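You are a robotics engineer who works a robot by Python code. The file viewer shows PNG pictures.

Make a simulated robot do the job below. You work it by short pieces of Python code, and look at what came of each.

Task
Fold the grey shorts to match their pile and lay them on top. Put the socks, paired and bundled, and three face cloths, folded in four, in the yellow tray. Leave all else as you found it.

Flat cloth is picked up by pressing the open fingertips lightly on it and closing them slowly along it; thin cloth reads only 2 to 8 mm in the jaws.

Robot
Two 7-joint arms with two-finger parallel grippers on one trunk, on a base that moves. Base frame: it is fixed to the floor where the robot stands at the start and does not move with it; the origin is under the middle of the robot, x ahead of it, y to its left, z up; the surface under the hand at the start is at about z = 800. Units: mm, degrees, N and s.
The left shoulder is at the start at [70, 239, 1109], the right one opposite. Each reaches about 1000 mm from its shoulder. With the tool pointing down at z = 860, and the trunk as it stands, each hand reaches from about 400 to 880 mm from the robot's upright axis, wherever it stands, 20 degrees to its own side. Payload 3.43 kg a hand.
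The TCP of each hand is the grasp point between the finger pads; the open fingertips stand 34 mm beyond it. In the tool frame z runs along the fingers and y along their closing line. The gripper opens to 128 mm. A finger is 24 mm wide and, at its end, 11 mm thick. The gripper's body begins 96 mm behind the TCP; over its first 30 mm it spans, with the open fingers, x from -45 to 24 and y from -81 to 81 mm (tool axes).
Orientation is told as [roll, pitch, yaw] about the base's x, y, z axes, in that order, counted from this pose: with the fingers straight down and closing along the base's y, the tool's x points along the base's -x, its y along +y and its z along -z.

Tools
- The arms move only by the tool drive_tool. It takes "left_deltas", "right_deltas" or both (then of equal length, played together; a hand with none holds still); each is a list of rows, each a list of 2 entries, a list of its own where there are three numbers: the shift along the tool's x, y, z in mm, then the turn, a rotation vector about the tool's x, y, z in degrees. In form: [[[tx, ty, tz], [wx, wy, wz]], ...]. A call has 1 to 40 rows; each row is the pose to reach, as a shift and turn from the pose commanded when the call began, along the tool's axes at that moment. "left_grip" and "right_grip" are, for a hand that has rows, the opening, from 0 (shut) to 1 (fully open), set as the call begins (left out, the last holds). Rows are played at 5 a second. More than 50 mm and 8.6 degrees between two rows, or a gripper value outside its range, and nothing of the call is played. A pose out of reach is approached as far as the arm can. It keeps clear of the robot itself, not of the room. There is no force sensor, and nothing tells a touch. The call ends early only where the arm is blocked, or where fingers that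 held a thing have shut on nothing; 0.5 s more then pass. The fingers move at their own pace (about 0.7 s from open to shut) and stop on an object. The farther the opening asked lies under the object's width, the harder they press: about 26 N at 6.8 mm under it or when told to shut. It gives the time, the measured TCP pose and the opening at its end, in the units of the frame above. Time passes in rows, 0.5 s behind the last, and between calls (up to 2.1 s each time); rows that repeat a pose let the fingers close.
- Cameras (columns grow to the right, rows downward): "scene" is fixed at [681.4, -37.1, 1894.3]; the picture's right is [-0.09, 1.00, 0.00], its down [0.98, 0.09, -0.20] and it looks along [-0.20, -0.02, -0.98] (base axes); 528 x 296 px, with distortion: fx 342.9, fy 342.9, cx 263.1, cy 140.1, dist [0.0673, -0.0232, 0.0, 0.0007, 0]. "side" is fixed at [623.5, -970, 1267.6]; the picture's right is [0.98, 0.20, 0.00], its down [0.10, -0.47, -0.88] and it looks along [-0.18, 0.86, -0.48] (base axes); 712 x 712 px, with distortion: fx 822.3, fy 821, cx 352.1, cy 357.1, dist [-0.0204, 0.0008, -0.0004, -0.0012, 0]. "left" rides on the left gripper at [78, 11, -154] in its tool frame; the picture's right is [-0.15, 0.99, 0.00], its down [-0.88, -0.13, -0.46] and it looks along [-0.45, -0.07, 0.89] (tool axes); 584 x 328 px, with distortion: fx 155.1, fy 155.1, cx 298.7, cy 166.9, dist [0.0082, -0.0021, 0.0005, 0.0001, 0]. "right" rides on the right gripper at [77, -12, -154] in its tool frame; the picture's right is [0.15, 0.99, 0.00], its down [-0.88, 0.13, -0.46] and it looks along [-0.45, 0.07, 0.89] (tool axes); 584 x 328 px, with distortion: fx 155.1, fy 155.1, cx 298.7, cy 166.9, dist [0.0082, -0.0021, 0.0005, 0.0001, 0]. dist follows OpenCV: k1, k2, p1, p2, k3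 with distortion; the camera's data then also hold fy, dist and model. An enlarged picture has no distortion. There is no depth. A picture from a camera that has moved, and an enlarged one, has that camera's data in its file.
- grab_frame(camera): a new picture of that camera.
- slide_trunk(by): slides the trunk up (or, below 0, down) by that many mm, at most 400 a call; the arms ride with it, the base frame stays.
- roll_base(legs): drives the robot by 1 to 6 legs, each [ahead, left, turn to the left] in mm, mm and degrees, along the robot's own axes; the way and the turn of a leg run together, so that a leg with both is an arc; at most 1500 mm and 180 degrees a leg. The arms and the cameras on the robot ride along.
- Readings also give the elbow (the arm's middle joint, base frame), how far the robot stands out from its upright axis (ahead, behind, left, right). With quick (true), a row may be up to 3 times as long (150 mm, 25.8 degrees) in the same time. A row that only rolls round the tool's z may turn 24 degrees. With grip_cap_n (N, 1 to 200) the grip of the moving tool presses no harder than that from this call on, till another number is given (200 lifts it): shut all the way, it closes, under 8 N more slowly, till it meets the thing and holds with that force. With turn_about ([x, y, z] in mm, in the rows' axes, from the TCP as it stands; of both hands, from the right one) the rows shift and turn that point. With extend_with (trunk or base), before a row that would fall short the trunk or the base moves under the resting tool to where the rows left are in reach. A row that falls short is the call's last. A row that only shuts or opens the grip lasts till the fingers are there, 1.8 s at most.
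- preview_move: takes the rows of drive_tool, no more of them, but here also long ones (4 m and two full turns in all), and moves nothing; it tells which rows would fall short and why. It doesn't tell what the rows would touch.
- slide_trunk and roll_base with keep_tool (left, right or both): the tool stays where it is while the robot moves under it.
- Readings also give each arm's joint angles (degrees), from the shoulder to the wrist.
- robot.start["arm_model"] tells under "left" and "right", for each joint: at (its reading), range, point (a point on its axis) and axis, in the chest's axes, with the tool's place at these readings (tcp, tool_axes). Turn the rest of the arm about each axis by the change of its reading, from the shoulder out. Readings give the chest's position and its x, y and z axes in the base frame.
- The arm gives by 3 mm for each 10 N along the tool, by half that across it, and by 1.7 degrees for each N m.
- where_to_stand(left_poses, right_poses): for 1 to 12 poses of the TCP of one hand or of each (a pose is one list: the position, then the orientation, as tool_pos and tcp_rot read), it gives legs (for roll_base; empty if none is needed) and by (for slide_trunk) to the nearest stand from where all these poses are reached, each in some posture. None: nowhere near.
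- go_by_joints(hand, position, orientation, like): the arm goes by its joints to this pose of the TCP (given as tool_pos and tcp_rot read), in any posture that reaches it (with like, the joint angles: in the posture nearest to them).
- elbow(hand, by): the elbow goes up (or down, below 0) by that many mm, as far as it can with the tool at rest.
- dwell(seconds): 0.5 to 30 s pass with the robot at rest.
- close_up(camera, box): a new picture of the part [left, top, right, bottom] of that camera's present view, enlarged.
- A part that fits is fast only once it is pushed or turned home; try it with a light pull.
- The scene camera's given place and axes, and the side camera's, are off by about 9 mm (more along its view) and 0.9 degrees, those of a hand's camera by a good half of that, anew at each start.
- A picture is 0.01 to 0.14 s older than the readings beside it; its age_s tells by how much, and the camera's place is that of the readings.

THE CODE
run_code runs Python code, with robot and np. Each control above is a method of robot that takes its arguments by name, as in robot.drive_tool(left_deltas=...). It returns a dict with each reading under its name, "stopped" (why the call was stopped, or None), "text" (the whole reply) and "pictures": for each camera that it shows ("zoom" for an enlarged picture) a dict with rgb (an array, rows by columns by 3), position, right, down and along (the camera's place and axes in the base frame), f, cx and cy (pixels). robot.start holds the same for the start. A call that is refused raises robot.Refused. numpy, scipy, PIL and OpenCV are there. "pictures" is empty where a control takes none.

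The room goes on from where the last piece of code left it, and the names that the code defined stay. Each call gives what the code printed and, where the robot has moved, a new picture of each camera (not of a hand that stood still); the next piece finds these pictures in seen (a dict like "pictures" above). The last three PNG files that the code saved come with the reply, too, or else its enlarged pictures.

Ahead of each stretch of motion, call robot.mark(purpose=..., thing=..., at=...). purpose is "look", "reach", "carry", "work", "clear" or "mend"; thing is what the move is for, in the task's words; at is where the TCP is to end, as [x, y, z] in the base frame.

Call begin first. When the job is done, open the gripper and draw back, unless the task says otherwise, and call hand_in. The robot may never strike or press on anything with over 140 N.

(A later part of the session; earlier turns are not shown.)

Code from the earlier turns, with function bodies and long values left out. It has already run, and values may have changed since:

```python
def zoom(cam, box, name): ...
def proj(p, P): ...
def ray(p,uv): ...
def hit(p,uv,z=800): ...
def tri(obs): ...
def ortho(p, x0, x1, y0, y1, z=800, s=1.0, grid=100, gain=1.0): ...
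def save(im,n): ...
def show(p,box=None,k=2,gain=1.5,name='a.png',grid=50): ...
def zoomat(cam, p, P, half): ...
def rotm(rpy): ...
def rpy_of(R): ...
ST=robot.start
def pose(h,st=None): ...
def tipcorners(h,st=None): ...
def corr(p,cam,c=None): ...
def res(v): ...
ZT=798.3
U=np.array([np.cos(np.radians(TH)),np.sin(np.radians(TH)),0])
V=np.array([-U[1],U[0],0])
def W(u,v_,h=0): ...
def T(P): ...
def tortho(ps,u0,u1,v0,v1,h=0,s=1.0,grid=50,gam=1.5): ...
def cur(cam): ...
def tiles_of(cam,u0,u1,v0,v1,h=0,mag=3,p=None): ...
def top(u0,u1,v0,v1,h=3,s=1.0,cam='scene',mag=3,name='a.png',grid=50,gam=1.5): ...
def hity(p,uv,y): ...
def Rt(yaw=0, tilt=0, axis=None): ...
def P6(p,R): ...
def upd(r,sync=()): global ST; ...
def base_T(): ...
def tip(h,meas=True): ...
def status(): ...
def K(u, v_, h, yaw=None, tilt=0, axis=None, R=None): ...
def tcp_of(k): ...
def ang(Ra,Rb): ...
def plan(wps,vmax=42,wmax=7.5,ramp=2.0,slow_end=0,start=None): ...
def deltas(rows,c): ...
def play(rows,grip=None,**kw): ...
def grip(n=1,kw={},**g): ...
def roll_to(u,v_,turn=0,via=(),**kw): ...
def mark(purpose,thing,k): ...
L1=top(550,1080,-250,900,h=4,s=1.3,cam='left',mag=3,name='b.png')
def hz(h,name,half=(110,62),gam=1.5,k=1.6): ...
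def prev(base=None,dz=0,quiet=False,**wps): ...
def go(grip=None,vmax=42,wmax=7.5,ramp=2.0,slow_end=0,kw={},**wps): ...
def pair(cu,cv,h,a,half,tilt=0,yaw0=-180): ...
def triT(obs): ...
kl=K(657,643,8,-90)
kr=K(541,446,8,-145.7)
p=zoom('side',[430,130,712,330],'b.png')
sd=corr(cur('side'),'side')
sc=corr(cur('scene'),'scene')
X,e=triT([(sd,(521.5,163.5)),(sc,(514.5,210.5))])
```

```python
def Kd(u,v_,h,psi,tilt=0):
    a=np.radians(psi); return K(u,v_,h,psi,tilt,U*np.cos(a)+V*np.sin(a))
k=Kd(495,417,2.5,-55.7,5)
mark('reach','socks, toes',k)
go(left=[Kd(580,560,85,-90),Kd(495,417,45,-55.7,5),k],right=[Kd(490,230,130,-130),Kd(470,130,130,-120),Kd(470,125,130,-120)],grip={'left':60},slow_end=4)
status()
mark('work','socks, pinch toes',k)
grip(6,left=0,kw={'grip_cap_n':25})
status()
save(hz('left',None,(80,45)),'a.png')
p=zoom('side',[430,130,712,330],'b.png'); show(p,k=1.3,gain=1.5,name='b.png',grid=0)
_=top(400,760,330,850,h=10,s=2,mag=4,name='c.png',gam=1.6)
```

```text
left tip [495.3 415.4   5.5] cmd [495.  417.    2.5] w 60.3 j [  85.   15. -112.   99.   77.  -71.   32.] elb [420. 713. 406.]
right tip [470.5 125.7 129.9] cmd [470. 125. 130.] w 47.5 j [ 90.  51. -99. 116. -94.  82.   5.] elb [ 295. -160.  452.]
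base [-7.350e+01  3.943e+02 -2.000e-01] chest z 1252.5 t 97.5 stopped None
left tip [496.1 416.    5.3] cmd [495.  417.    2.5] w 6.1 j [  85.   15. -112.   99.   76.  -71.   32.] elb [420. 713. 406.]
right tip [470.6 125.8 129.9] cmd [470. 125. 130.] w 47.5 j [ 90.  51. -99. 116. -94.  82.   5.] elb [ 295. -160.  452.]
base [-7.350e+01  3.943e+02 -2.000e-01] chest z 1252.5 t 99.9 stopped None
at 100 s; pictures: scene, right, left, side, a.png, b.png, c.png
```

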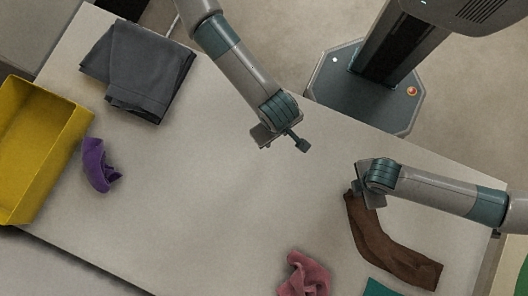

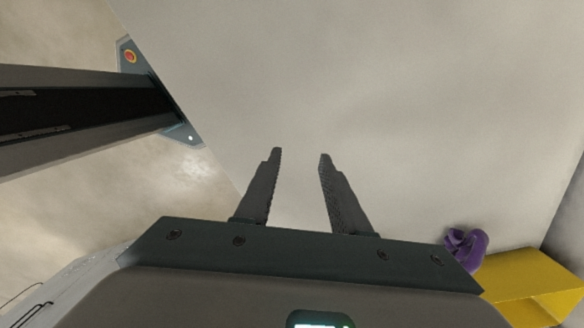

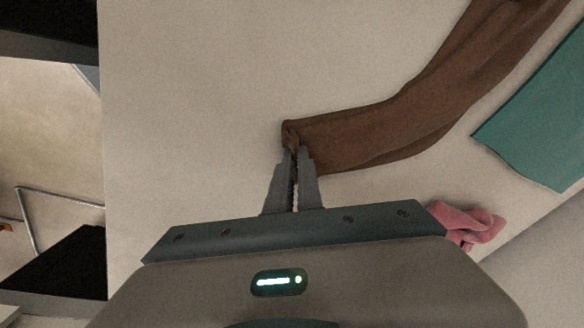

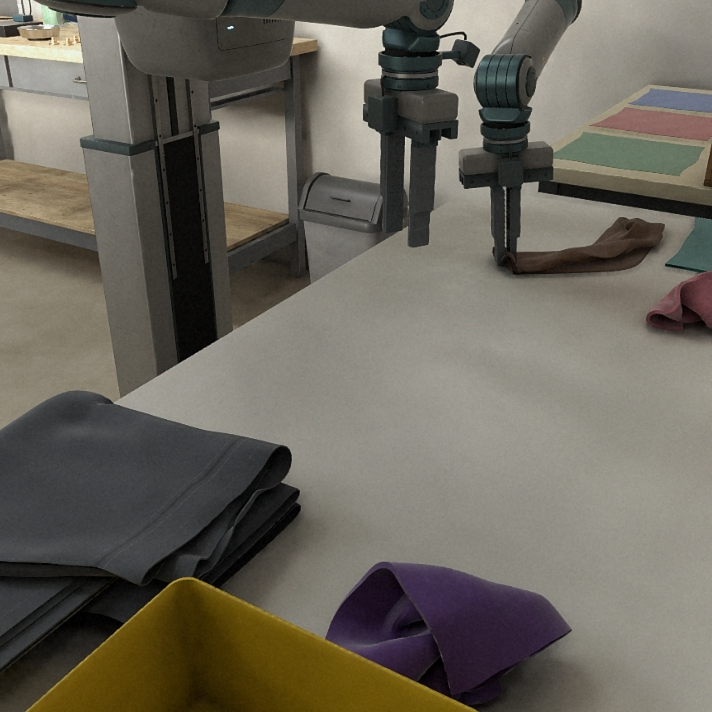

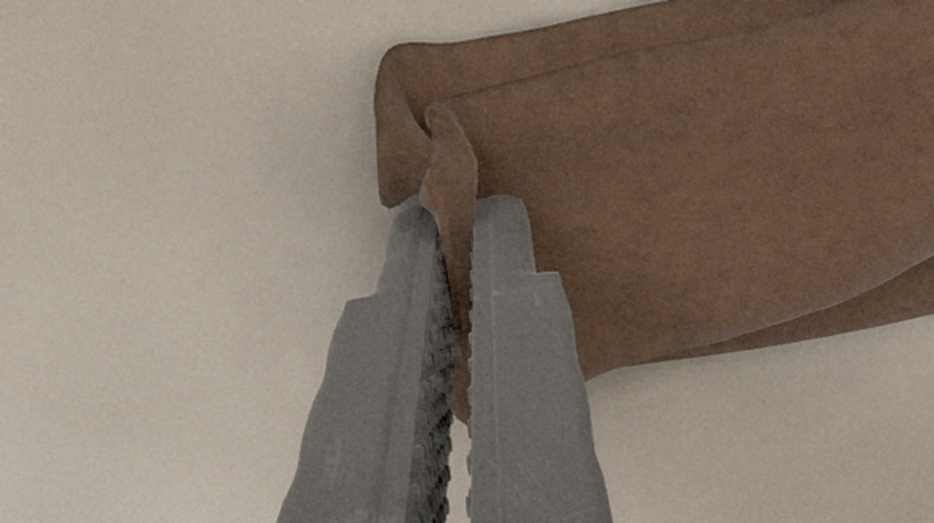

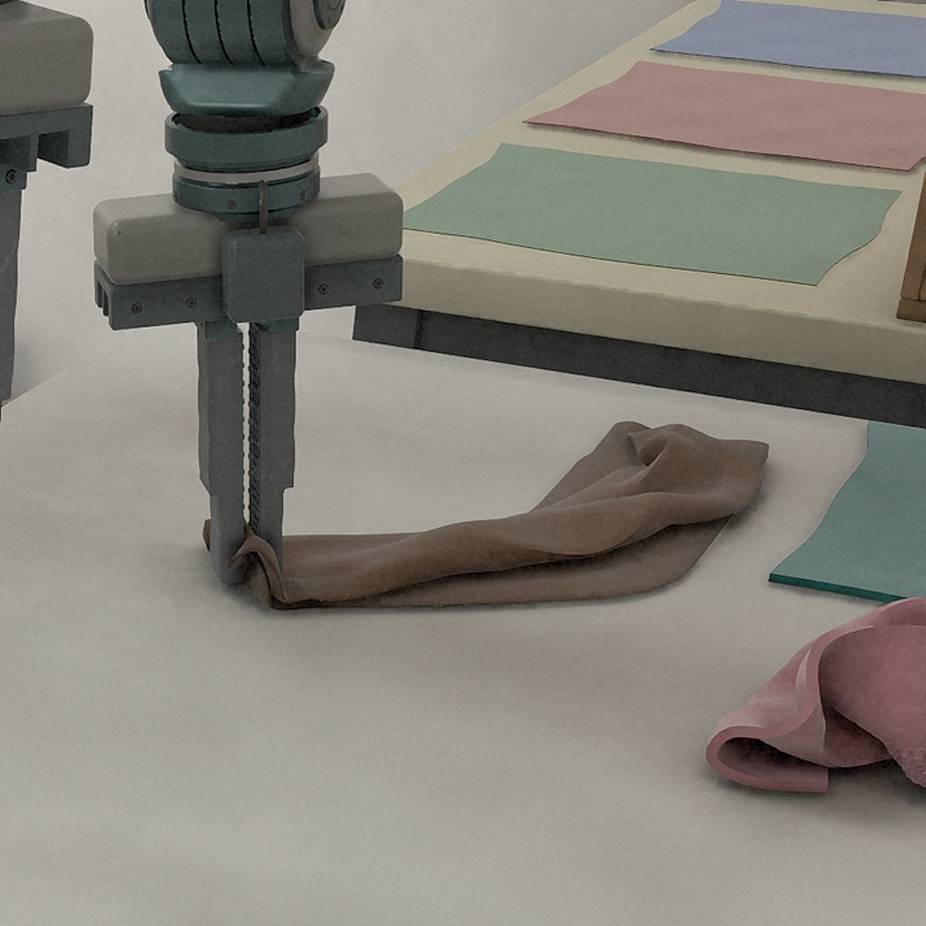

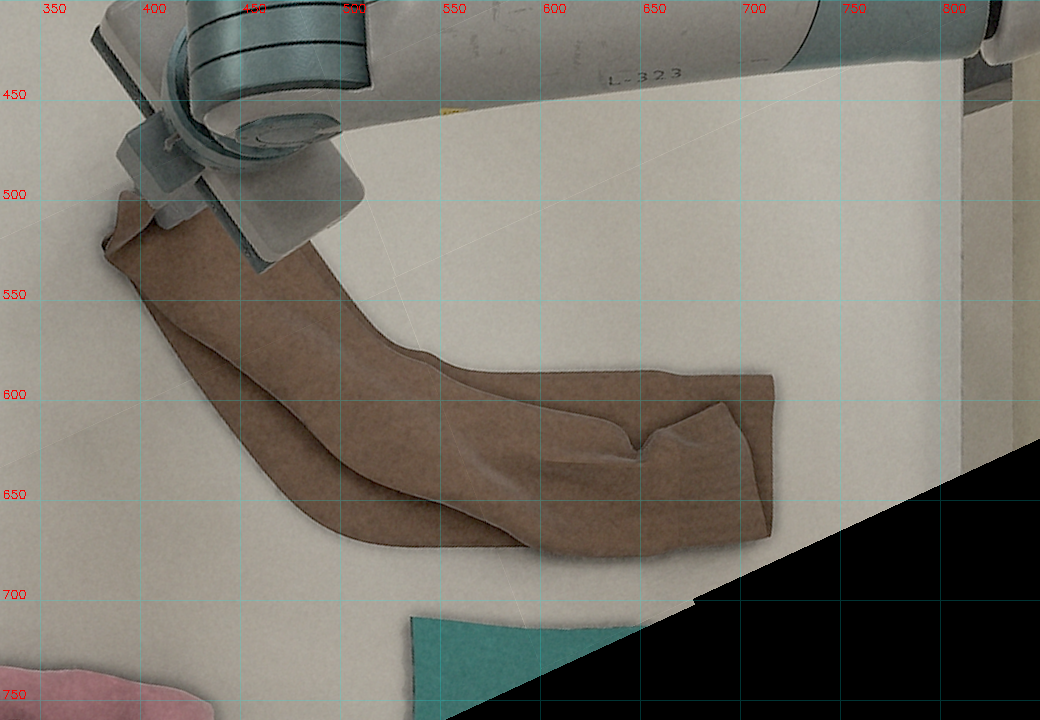

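```python
mark('work','socks, fold feet onto legs',Kd(630,645,30,0,-40))
go(left=[Kd(507,435,50,-52,0),Kd(545,500,115,-35,-12)],vmax=25)
status()
save(hz('left',None,(110,62)),'a.png')
p=zoom('side',[430,130,712,330],'b.png'); show(p,k=1.3,gain=1.5,name='b.png',grid=0)
```

```text
left tip [544.6 500.6 115.2] cmd [545. 500. 115.] w 5.4 j [  90.   31. -101.   92.  100.  -74.   24.] elb [386. 822. 446.]
right tip [470.5 126.3 130. ] cmd [470. 125. 130.] w 47.5 j [ 90.  51. -99. 116. -94.  82.   5.] elb [ 294. -162.  451.]
base [-7.350e+01  3.943e+02 -2.000e-01] chest z 1251.7 t 103.0 stopped None
at 103 s; pictures: scene, left, side, a.png, b.png
```

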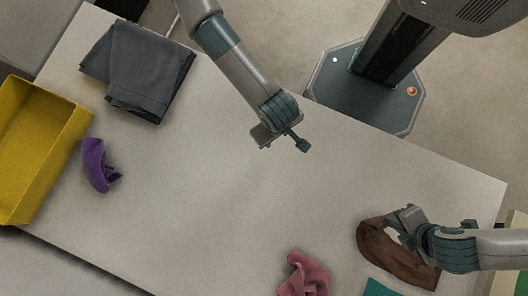

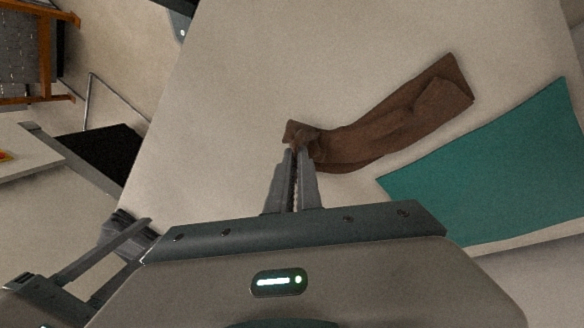

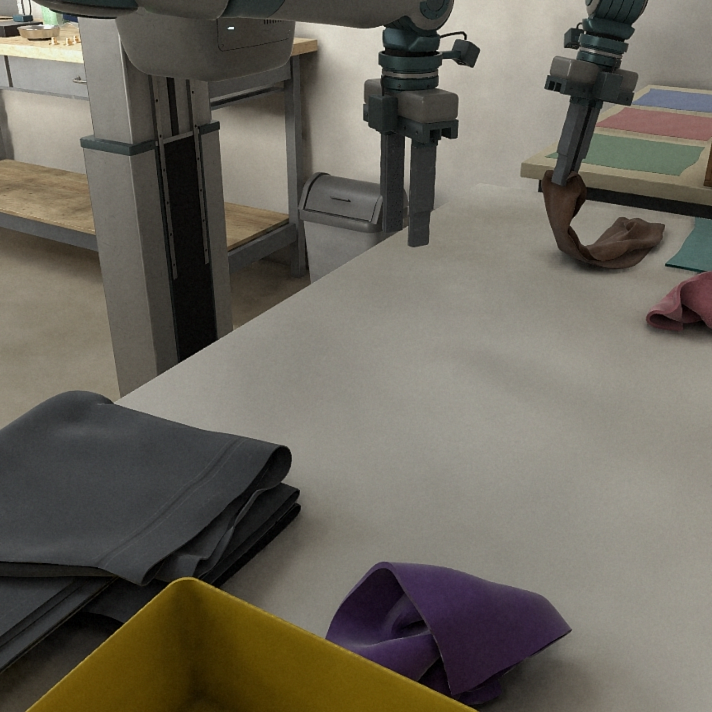

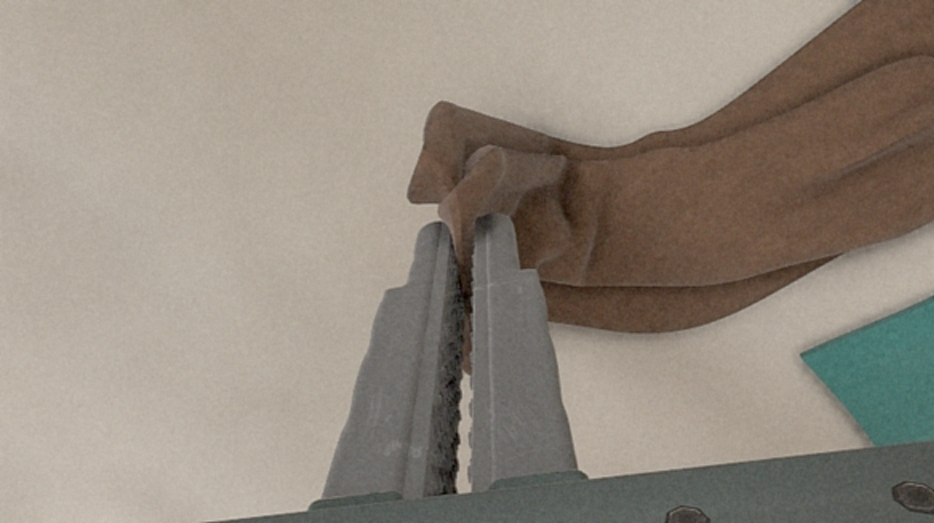

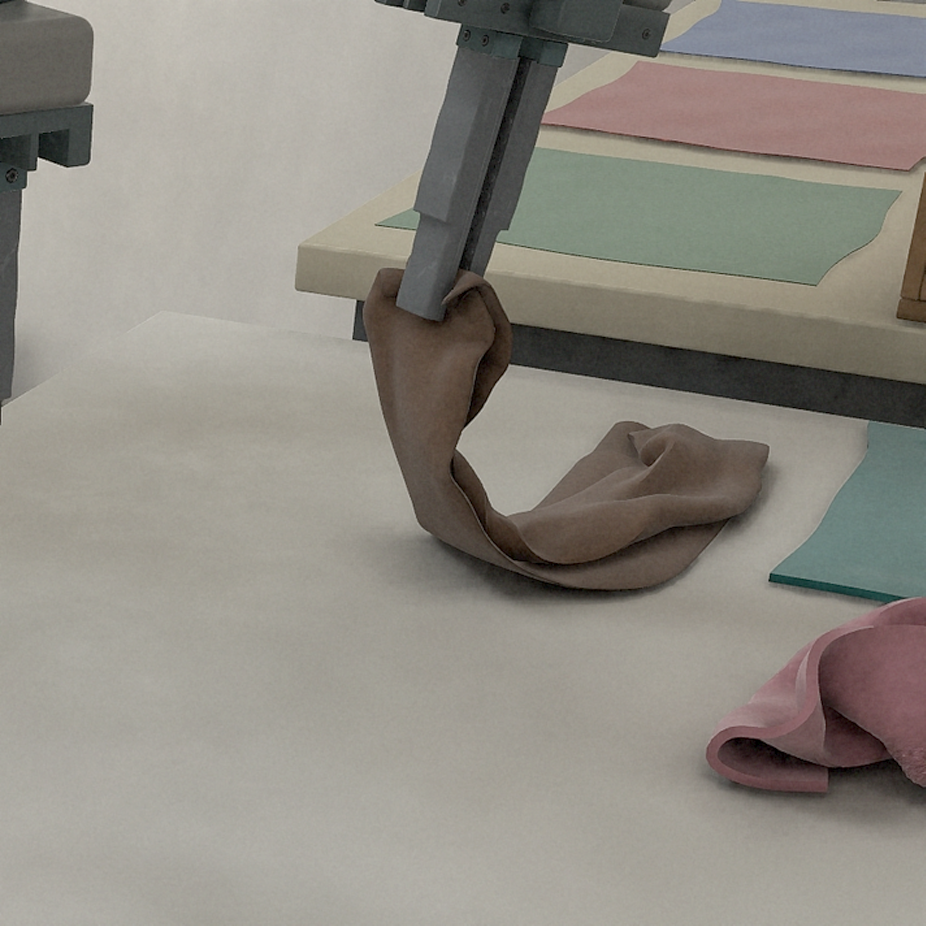

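```python
go(left=[Kd(590,575,115,-18,-25),Kd(624,635,62,-3,-36),Kd(630,648,28,0,-38)],vmax=25,slow_end=3)
status()
save(hz('left',None,(110,62)),'a.png')
p=zoom('side',[480,130,712,330],'b.png'); show(p,k=1.3,gain=1.5,name='b.png',grid=0)
_=top(500,760,430,850,h=20,s=2.4,mag=4,name='c.png',gam=1.6)
```

```text
left tip [630.3 648.2  28.1] cmd [630. 648.  28.] w 5.2 j [ 71.  44. -89.  65. 122. -63.   6.] elb [314. 904. 346.]
right tip [470.4 126.9 130.3] cmd [470. 125. 130.] w 47.5 j [ 90.  51. -99. 116. -94.  82.   5.] elb [ 295. -161.  451.]
base [-7.350e+01  3.943e+02 -2.000e-01] chest z 1252.0 t 106.7 stopped None
at 107 s; pictures: scene, left, side, a.png, b.png, c.png
```

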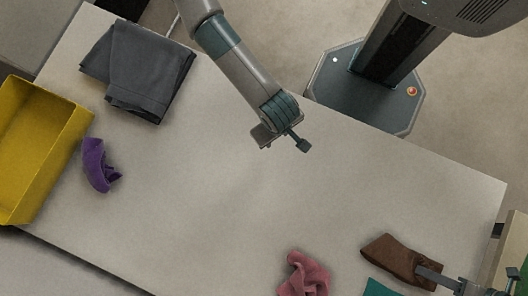

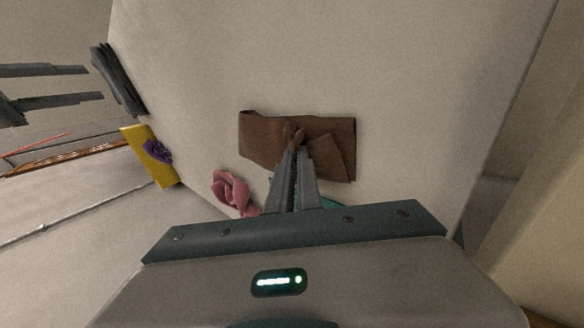

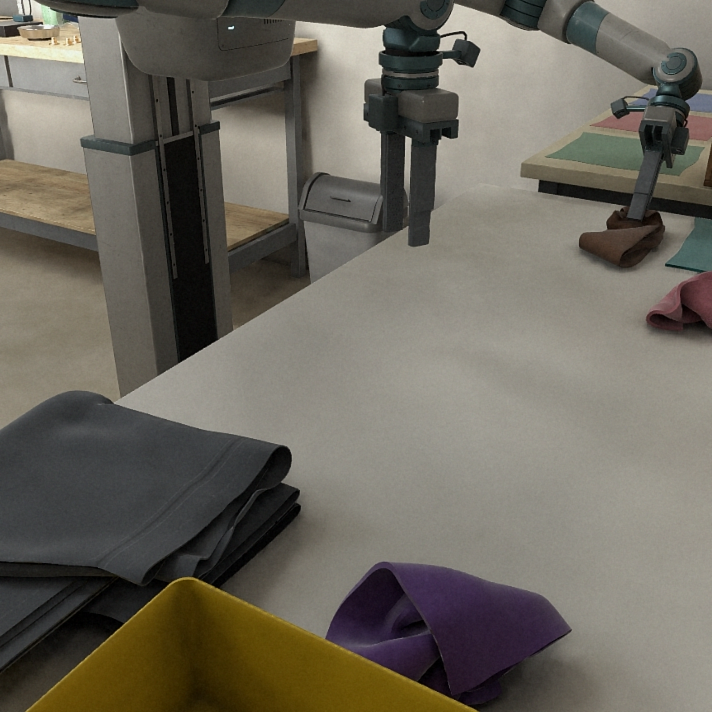

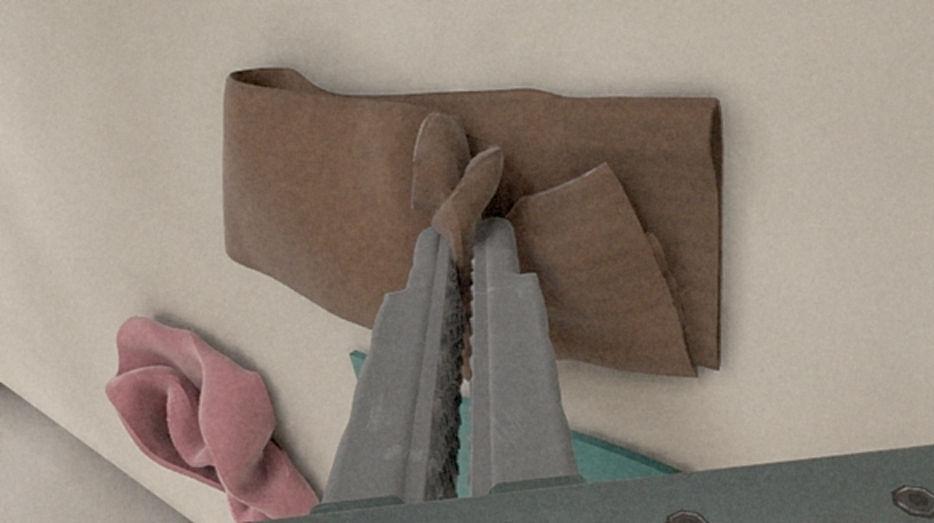

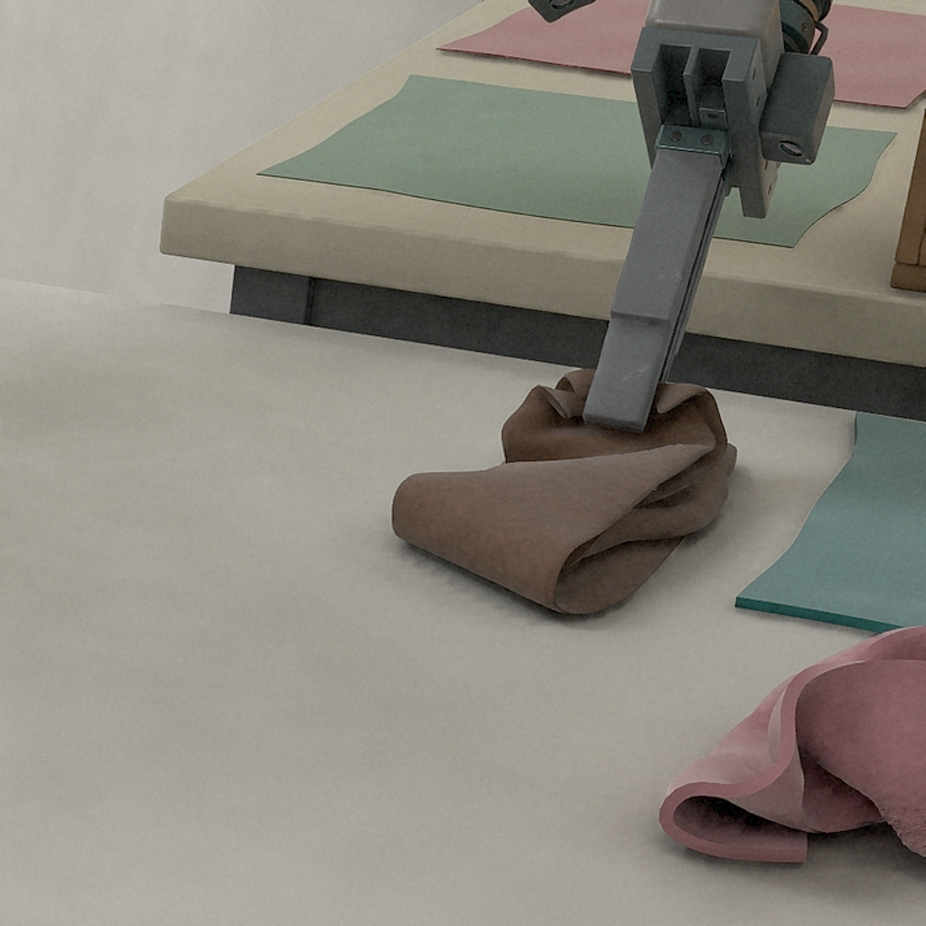

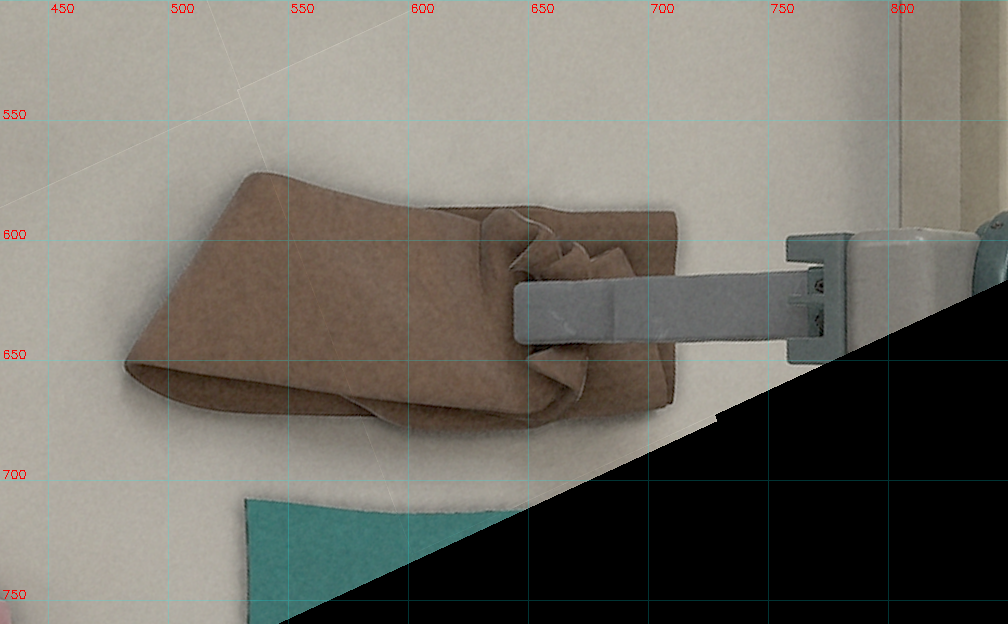

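```python
mark('clear','socks, toes',Kd(630,690,60,0,-10))
go(left=[Kd(630,652,32,0,-37),Kd(630,682,42,0,-28),Kd(630,690,62,0,-10)],grip={'left':34},vmax=16,ramp=3)
status()
save(hz('left',None,(110,62)),'a.png')
p=zoom('side',[480,130,712,330],'b.png'); show(p,k=1.3,gain=1.5,name='b.png',grid=0)
_=top(500,760,430,850,h=20,s=2.4,mag=4,name='c.png',gam=1.6)
```

```text
left tip [630.5 690.9  61.9] cmd [630. 690.  62.] w 34.4 j [  86.   42. -103.   76.  100.  -68.   31.] elb [340. 894. 424.]
right tip [470.4 126.9 130.3] cmd [470. 125. 130.] w 47.5 j [ 90.  51. -99. 116. -94.  82.   5.] elb [ 295. -161.  451.]
base [-7.350e+01  3.943e+02 -2.000e-01] chest z 1251.8 t 109.0 stopped None
at 109 s; pictures: scene, left, side, a.png, b.png, c.png
```

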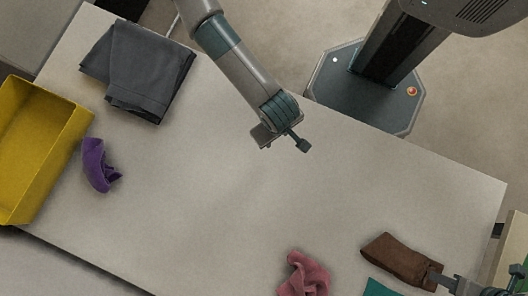

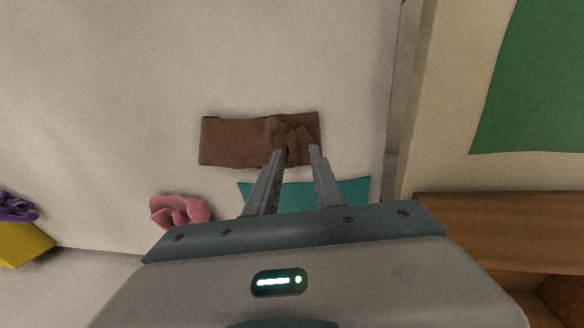

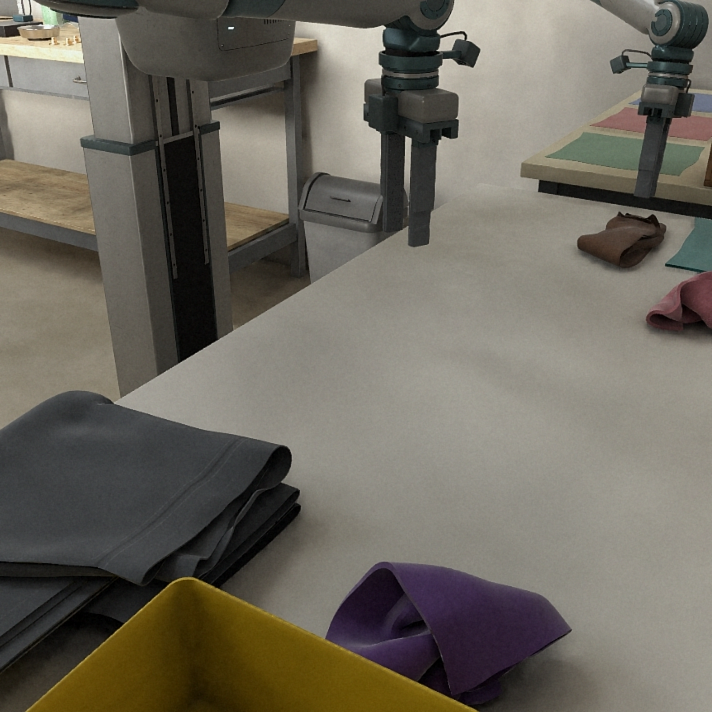

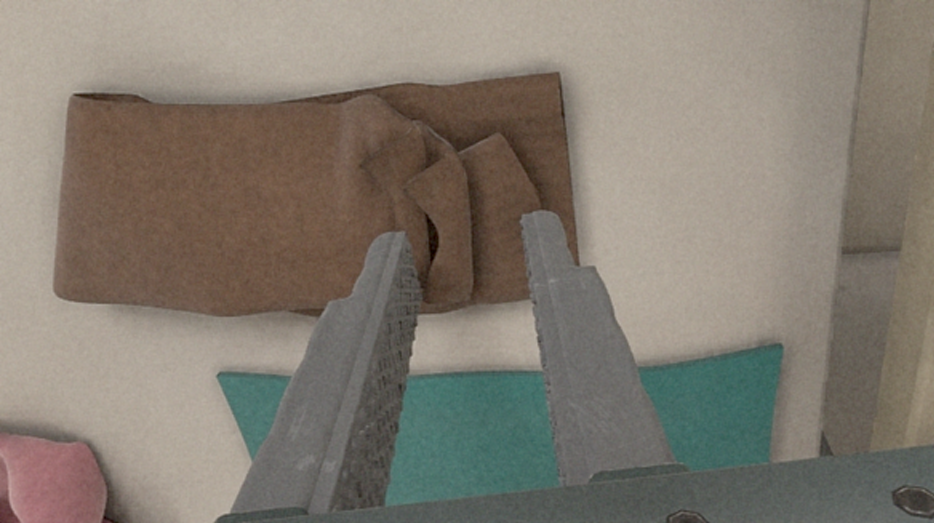

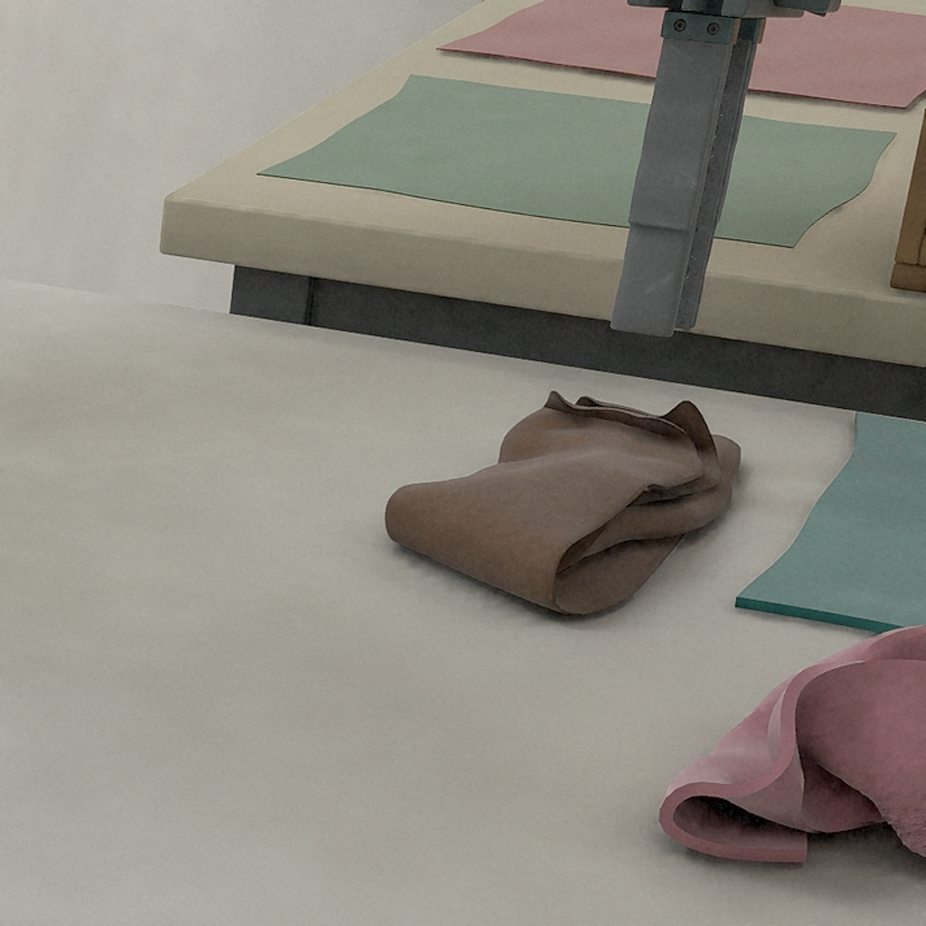

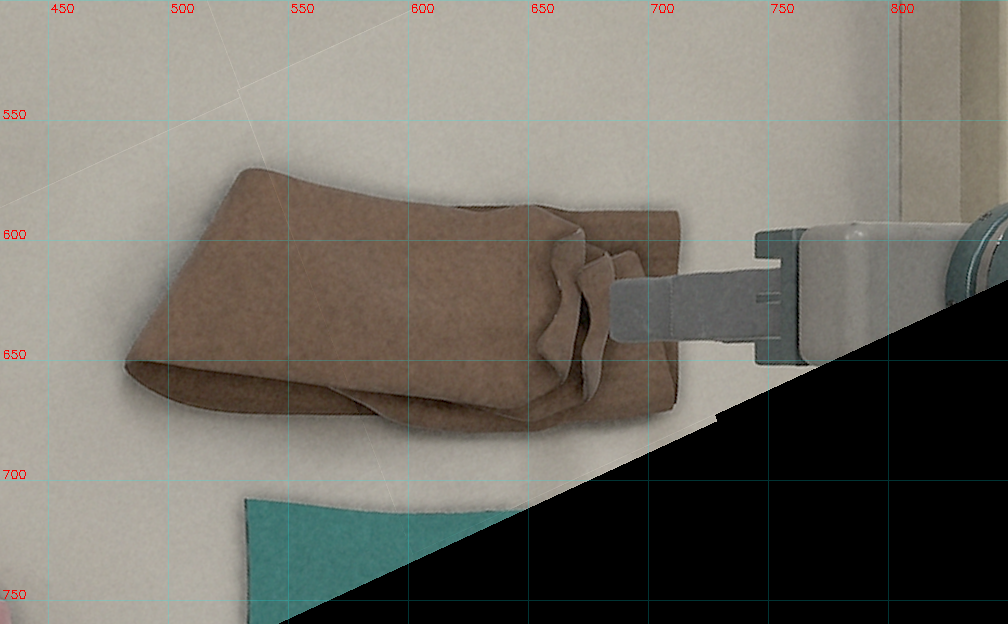

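```python
k=Kd(633,686,4.5,0,-7)
mark('reach','socks, cuffs',k)
go(left=[Kd(633,686,48,0,-7),k],grip={'left':76},vmax=14,ramp=3)
status()
mark('work','socks, pinch cuffs',k)
grip(7,left=0,kw={'grip_cap_n':30})
status()
save(hz('left',None,(110,62)),'a.png')
p=zoom('side',[480,130,712,330],'b.png'); show(p,k=1.3,gain=1.5,name='b.png',grid=0)
_=top(500,760,430,850,h=20,s=2.4,mag=4,name='c.png',gam=1.6)
```

```text
left tip [633.3 686.4   7.9] cmd [633.  686.    4.5] w 76.0 j [  83.   38. -106.   72.   97.  -65.   32.] elb [353. 871. 400.]
right tip [469.8 126.5 130.7] cmd [470. 125. 130.] w 47.5 j [ 90.  51. -99. 116. -94.  82.   5.] elb [ 294. -162.  451.]
base [-7.350e+01  3.943e+02 -2.000e-01] chest z 1251.5 t 110.9 stopped None
left tip [634.4 684.7   9.9] cmd [633.  686.    4.5] w 9.8 j [  82.   38. -105.   72.   97.  -65.   32.] elb [352. 872. 399.]
right tip [469.9 126.3 130.3] cmd [470. 125. 130.] w 47.5 j [ 90.  51. -99. 116. -94.  82.   5.] elb [ 295. -160.  450.]
base [-7.350e+01  3.943e+02 -2.000e-01] chest z 1251.4 t 113.8 stopped None
at 115 s; pictures: scene, left, side, a.png, b.png, c.png
```

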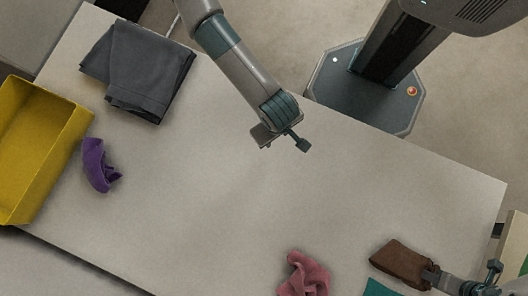

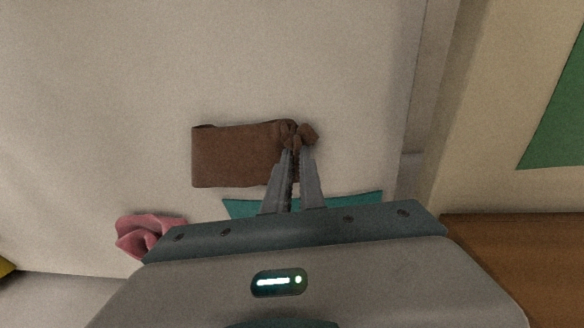

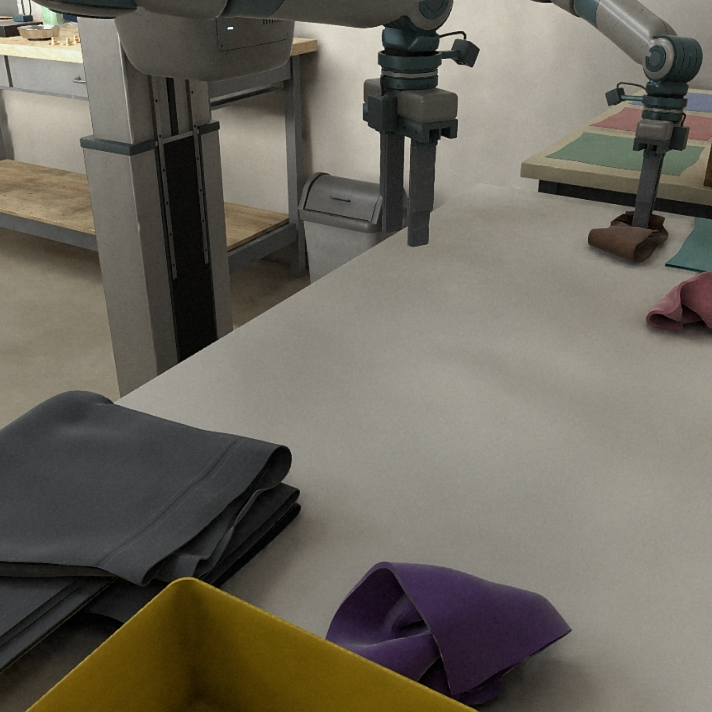

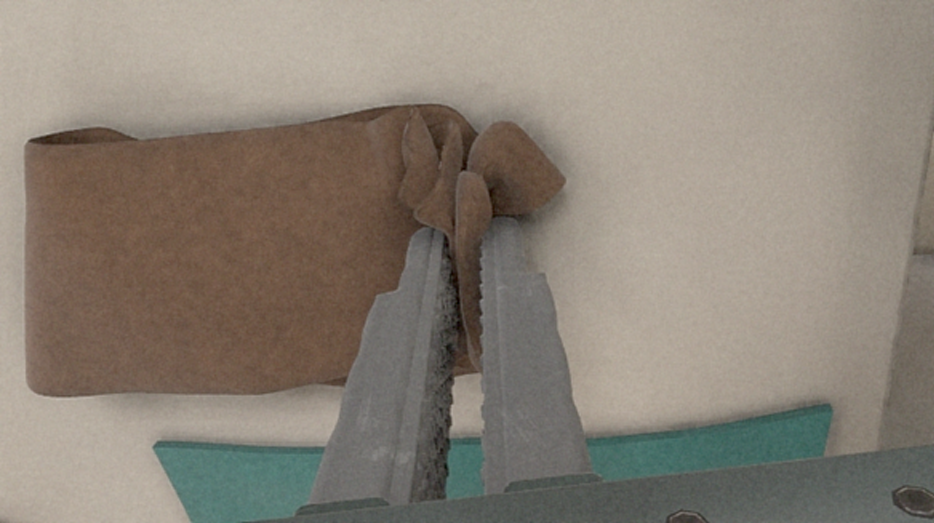

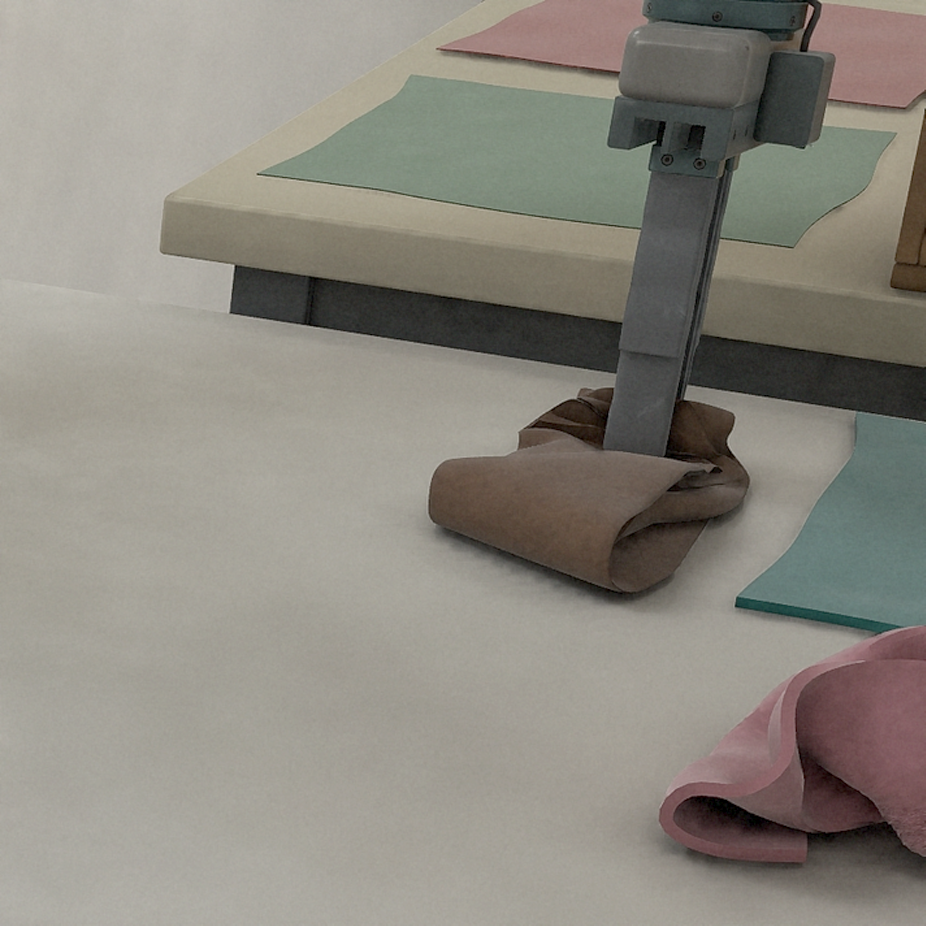

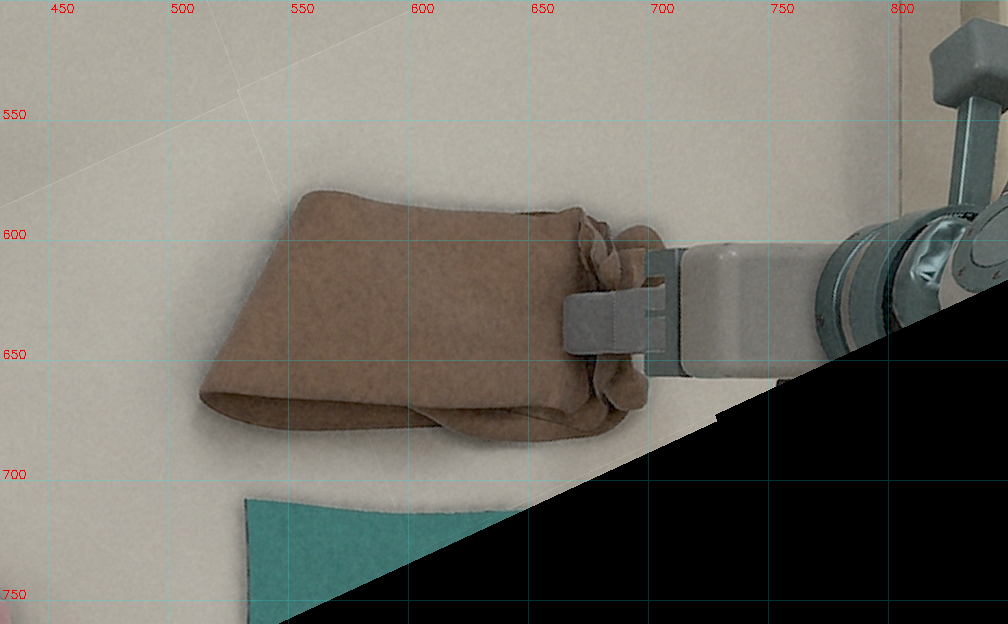

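```python
mark('work','socks, roll into a bundle',Kd(630,560,40,0,48))
go(left=[Kd(633,672,50,0,5),Kd(632,625,88,0,25),Kd(630,578,68,0,42),Kd(630,560,42,0,48)],vmax=20,wmax=6,slow_end=3)
status()
save(hz('left',None,(110,62)),'a.png')
p=zoom('side',[480,130,712,330],'b.png'); show(p,k=1.3,gain=1.5,name='b.png',grid=0)
_=top(500,760,430,850,h=20,s=2.4,mag=4,name='c.png',gam=1.6)
```

```text
left tip [630.2 560.7  41.9] cmd [630. 560.  42.] w 8.5 j [  84.   -4. -126.   52.   82.  -99.   59.] elb [423. 576. 393.]
right tip [470.4 125.9 130. ] cmd [470. 125. 130.] w 47.5 j [ 90.  51. -99. 116. -94.  82.   5.] elb [ 295. -160.  451.]
base [-7.350e+01  3.943e+02 -2.000e-01] chest z 1251.8 t 119.3 stopped None
at 119 s; pictures: scene, left, side, a.png, b.png, c.png
```

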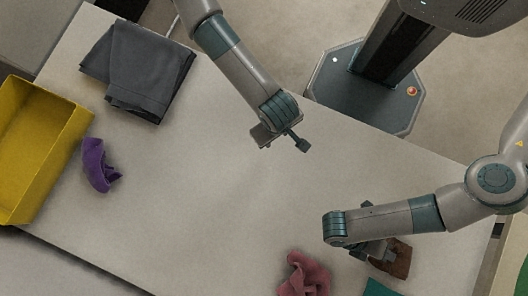

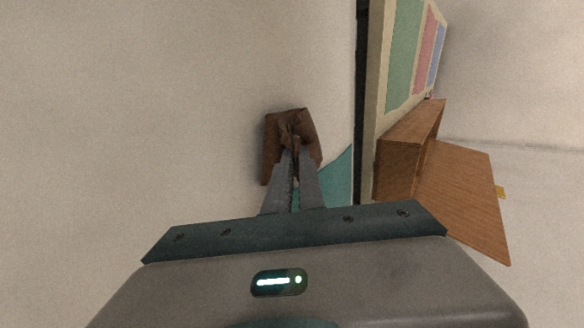

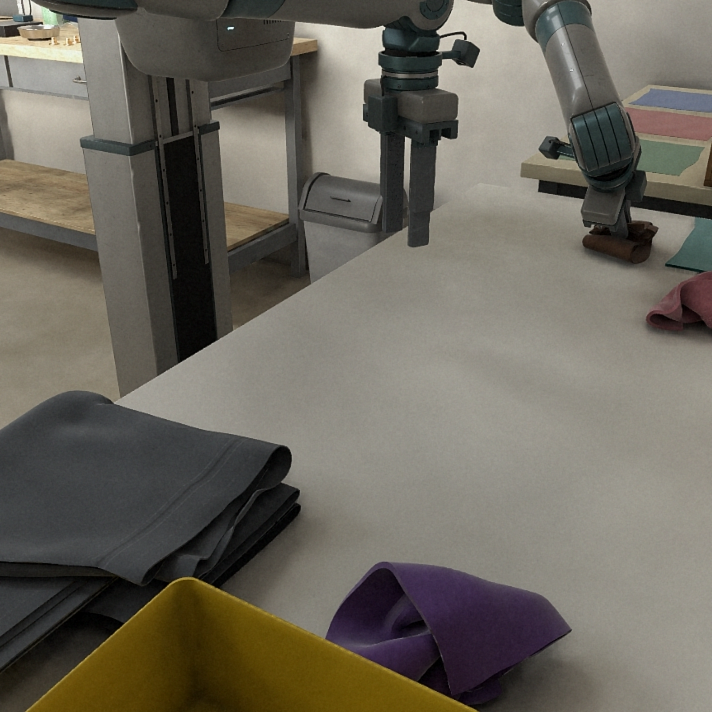

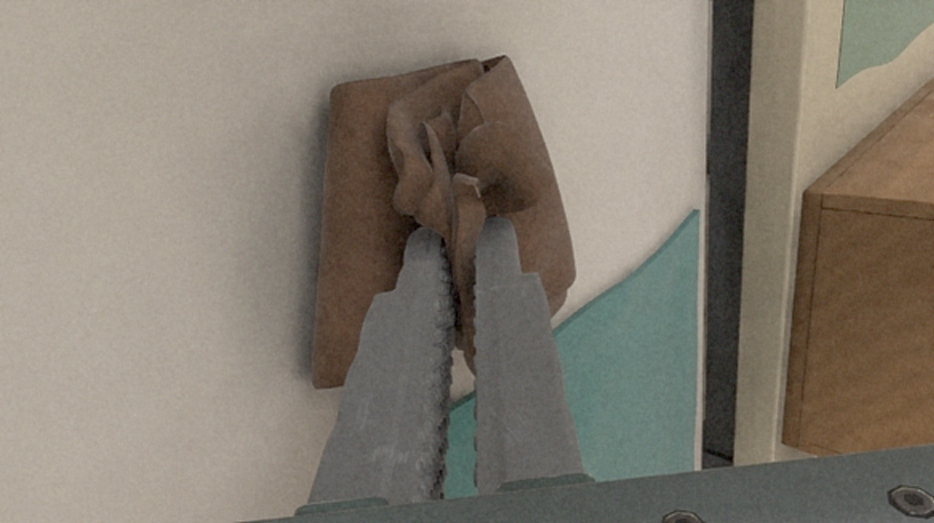

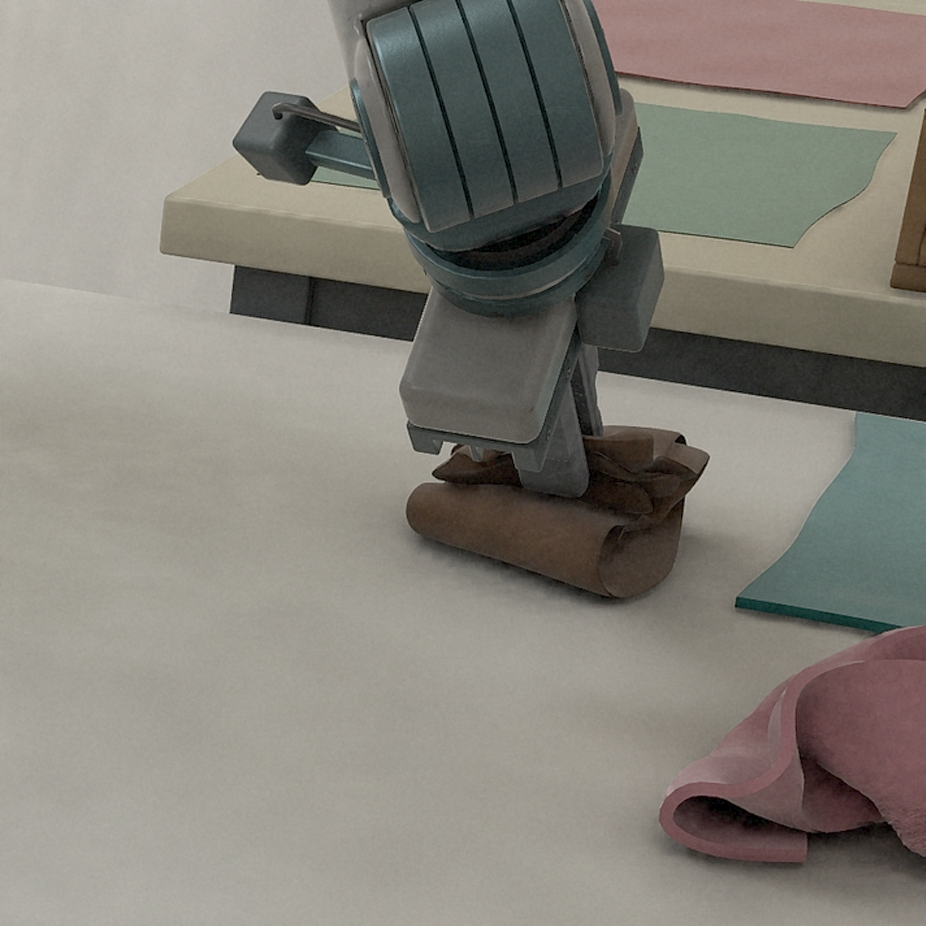

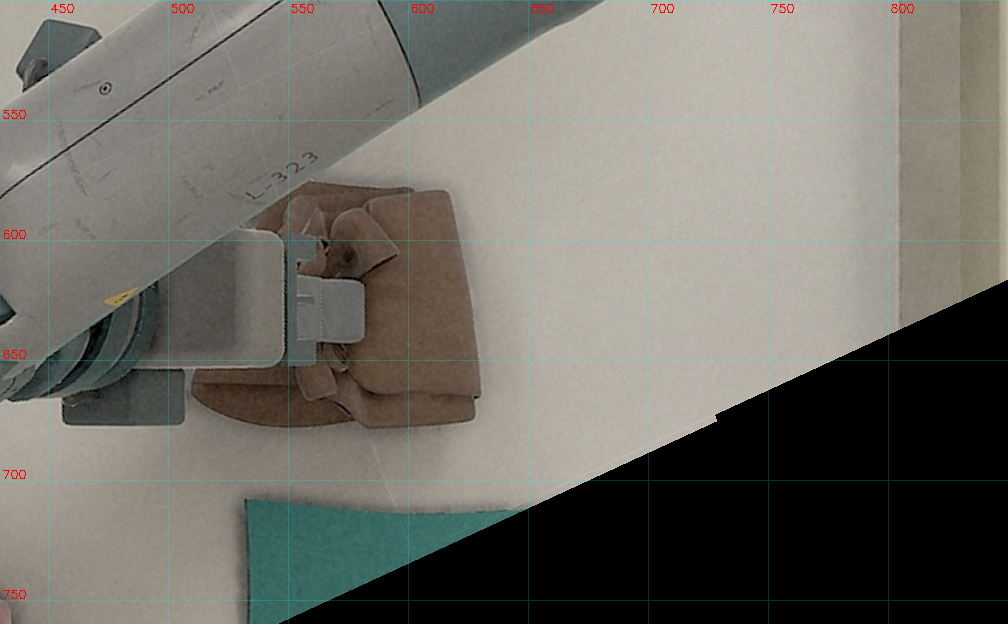

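```python
mark('clear','socks',Kd(625,500,85,-20,15))
go(left=[Kd(630,553,45,0,47),Kd(630,520,42,0,40),Kd(630,490,46,0,30),Kd(626,495,90,-20,12)],grip={'left':32},vmax=15,wmax=6,ramp=3)
status()
save(hz('left',None,(110,62)),'a.png')
p=zoom('side',[530,150,712,330],'b.png'); show(p,k=1.3,gain=1.5,name='b.png',grid=0)
_=top(500,760,430,850,h=25,s=2.4,mag=4,name='c.png',gam=1.6)
```

```text
left tip [625.8 495.7  90. ] cmd [626. 495.  90.] w 31.6 j [  92.   15. -110.   79.   87.  -80.   44.] elb [422. 714. 459.]
right tip [470.4 125.9 130. ] cmd [470. 125. 130.] w 47.5 j [ 90.  51. -99. 116. -94.  82.   5.] elb [ 294. -162.  450.]
base [-7.350e+01  3.943e+02 -2.000e-01] chest z 1250.9 t 122.3 stopped None
at 122 s; pictures: scene, left, side, a.png, b.png, c.png
```

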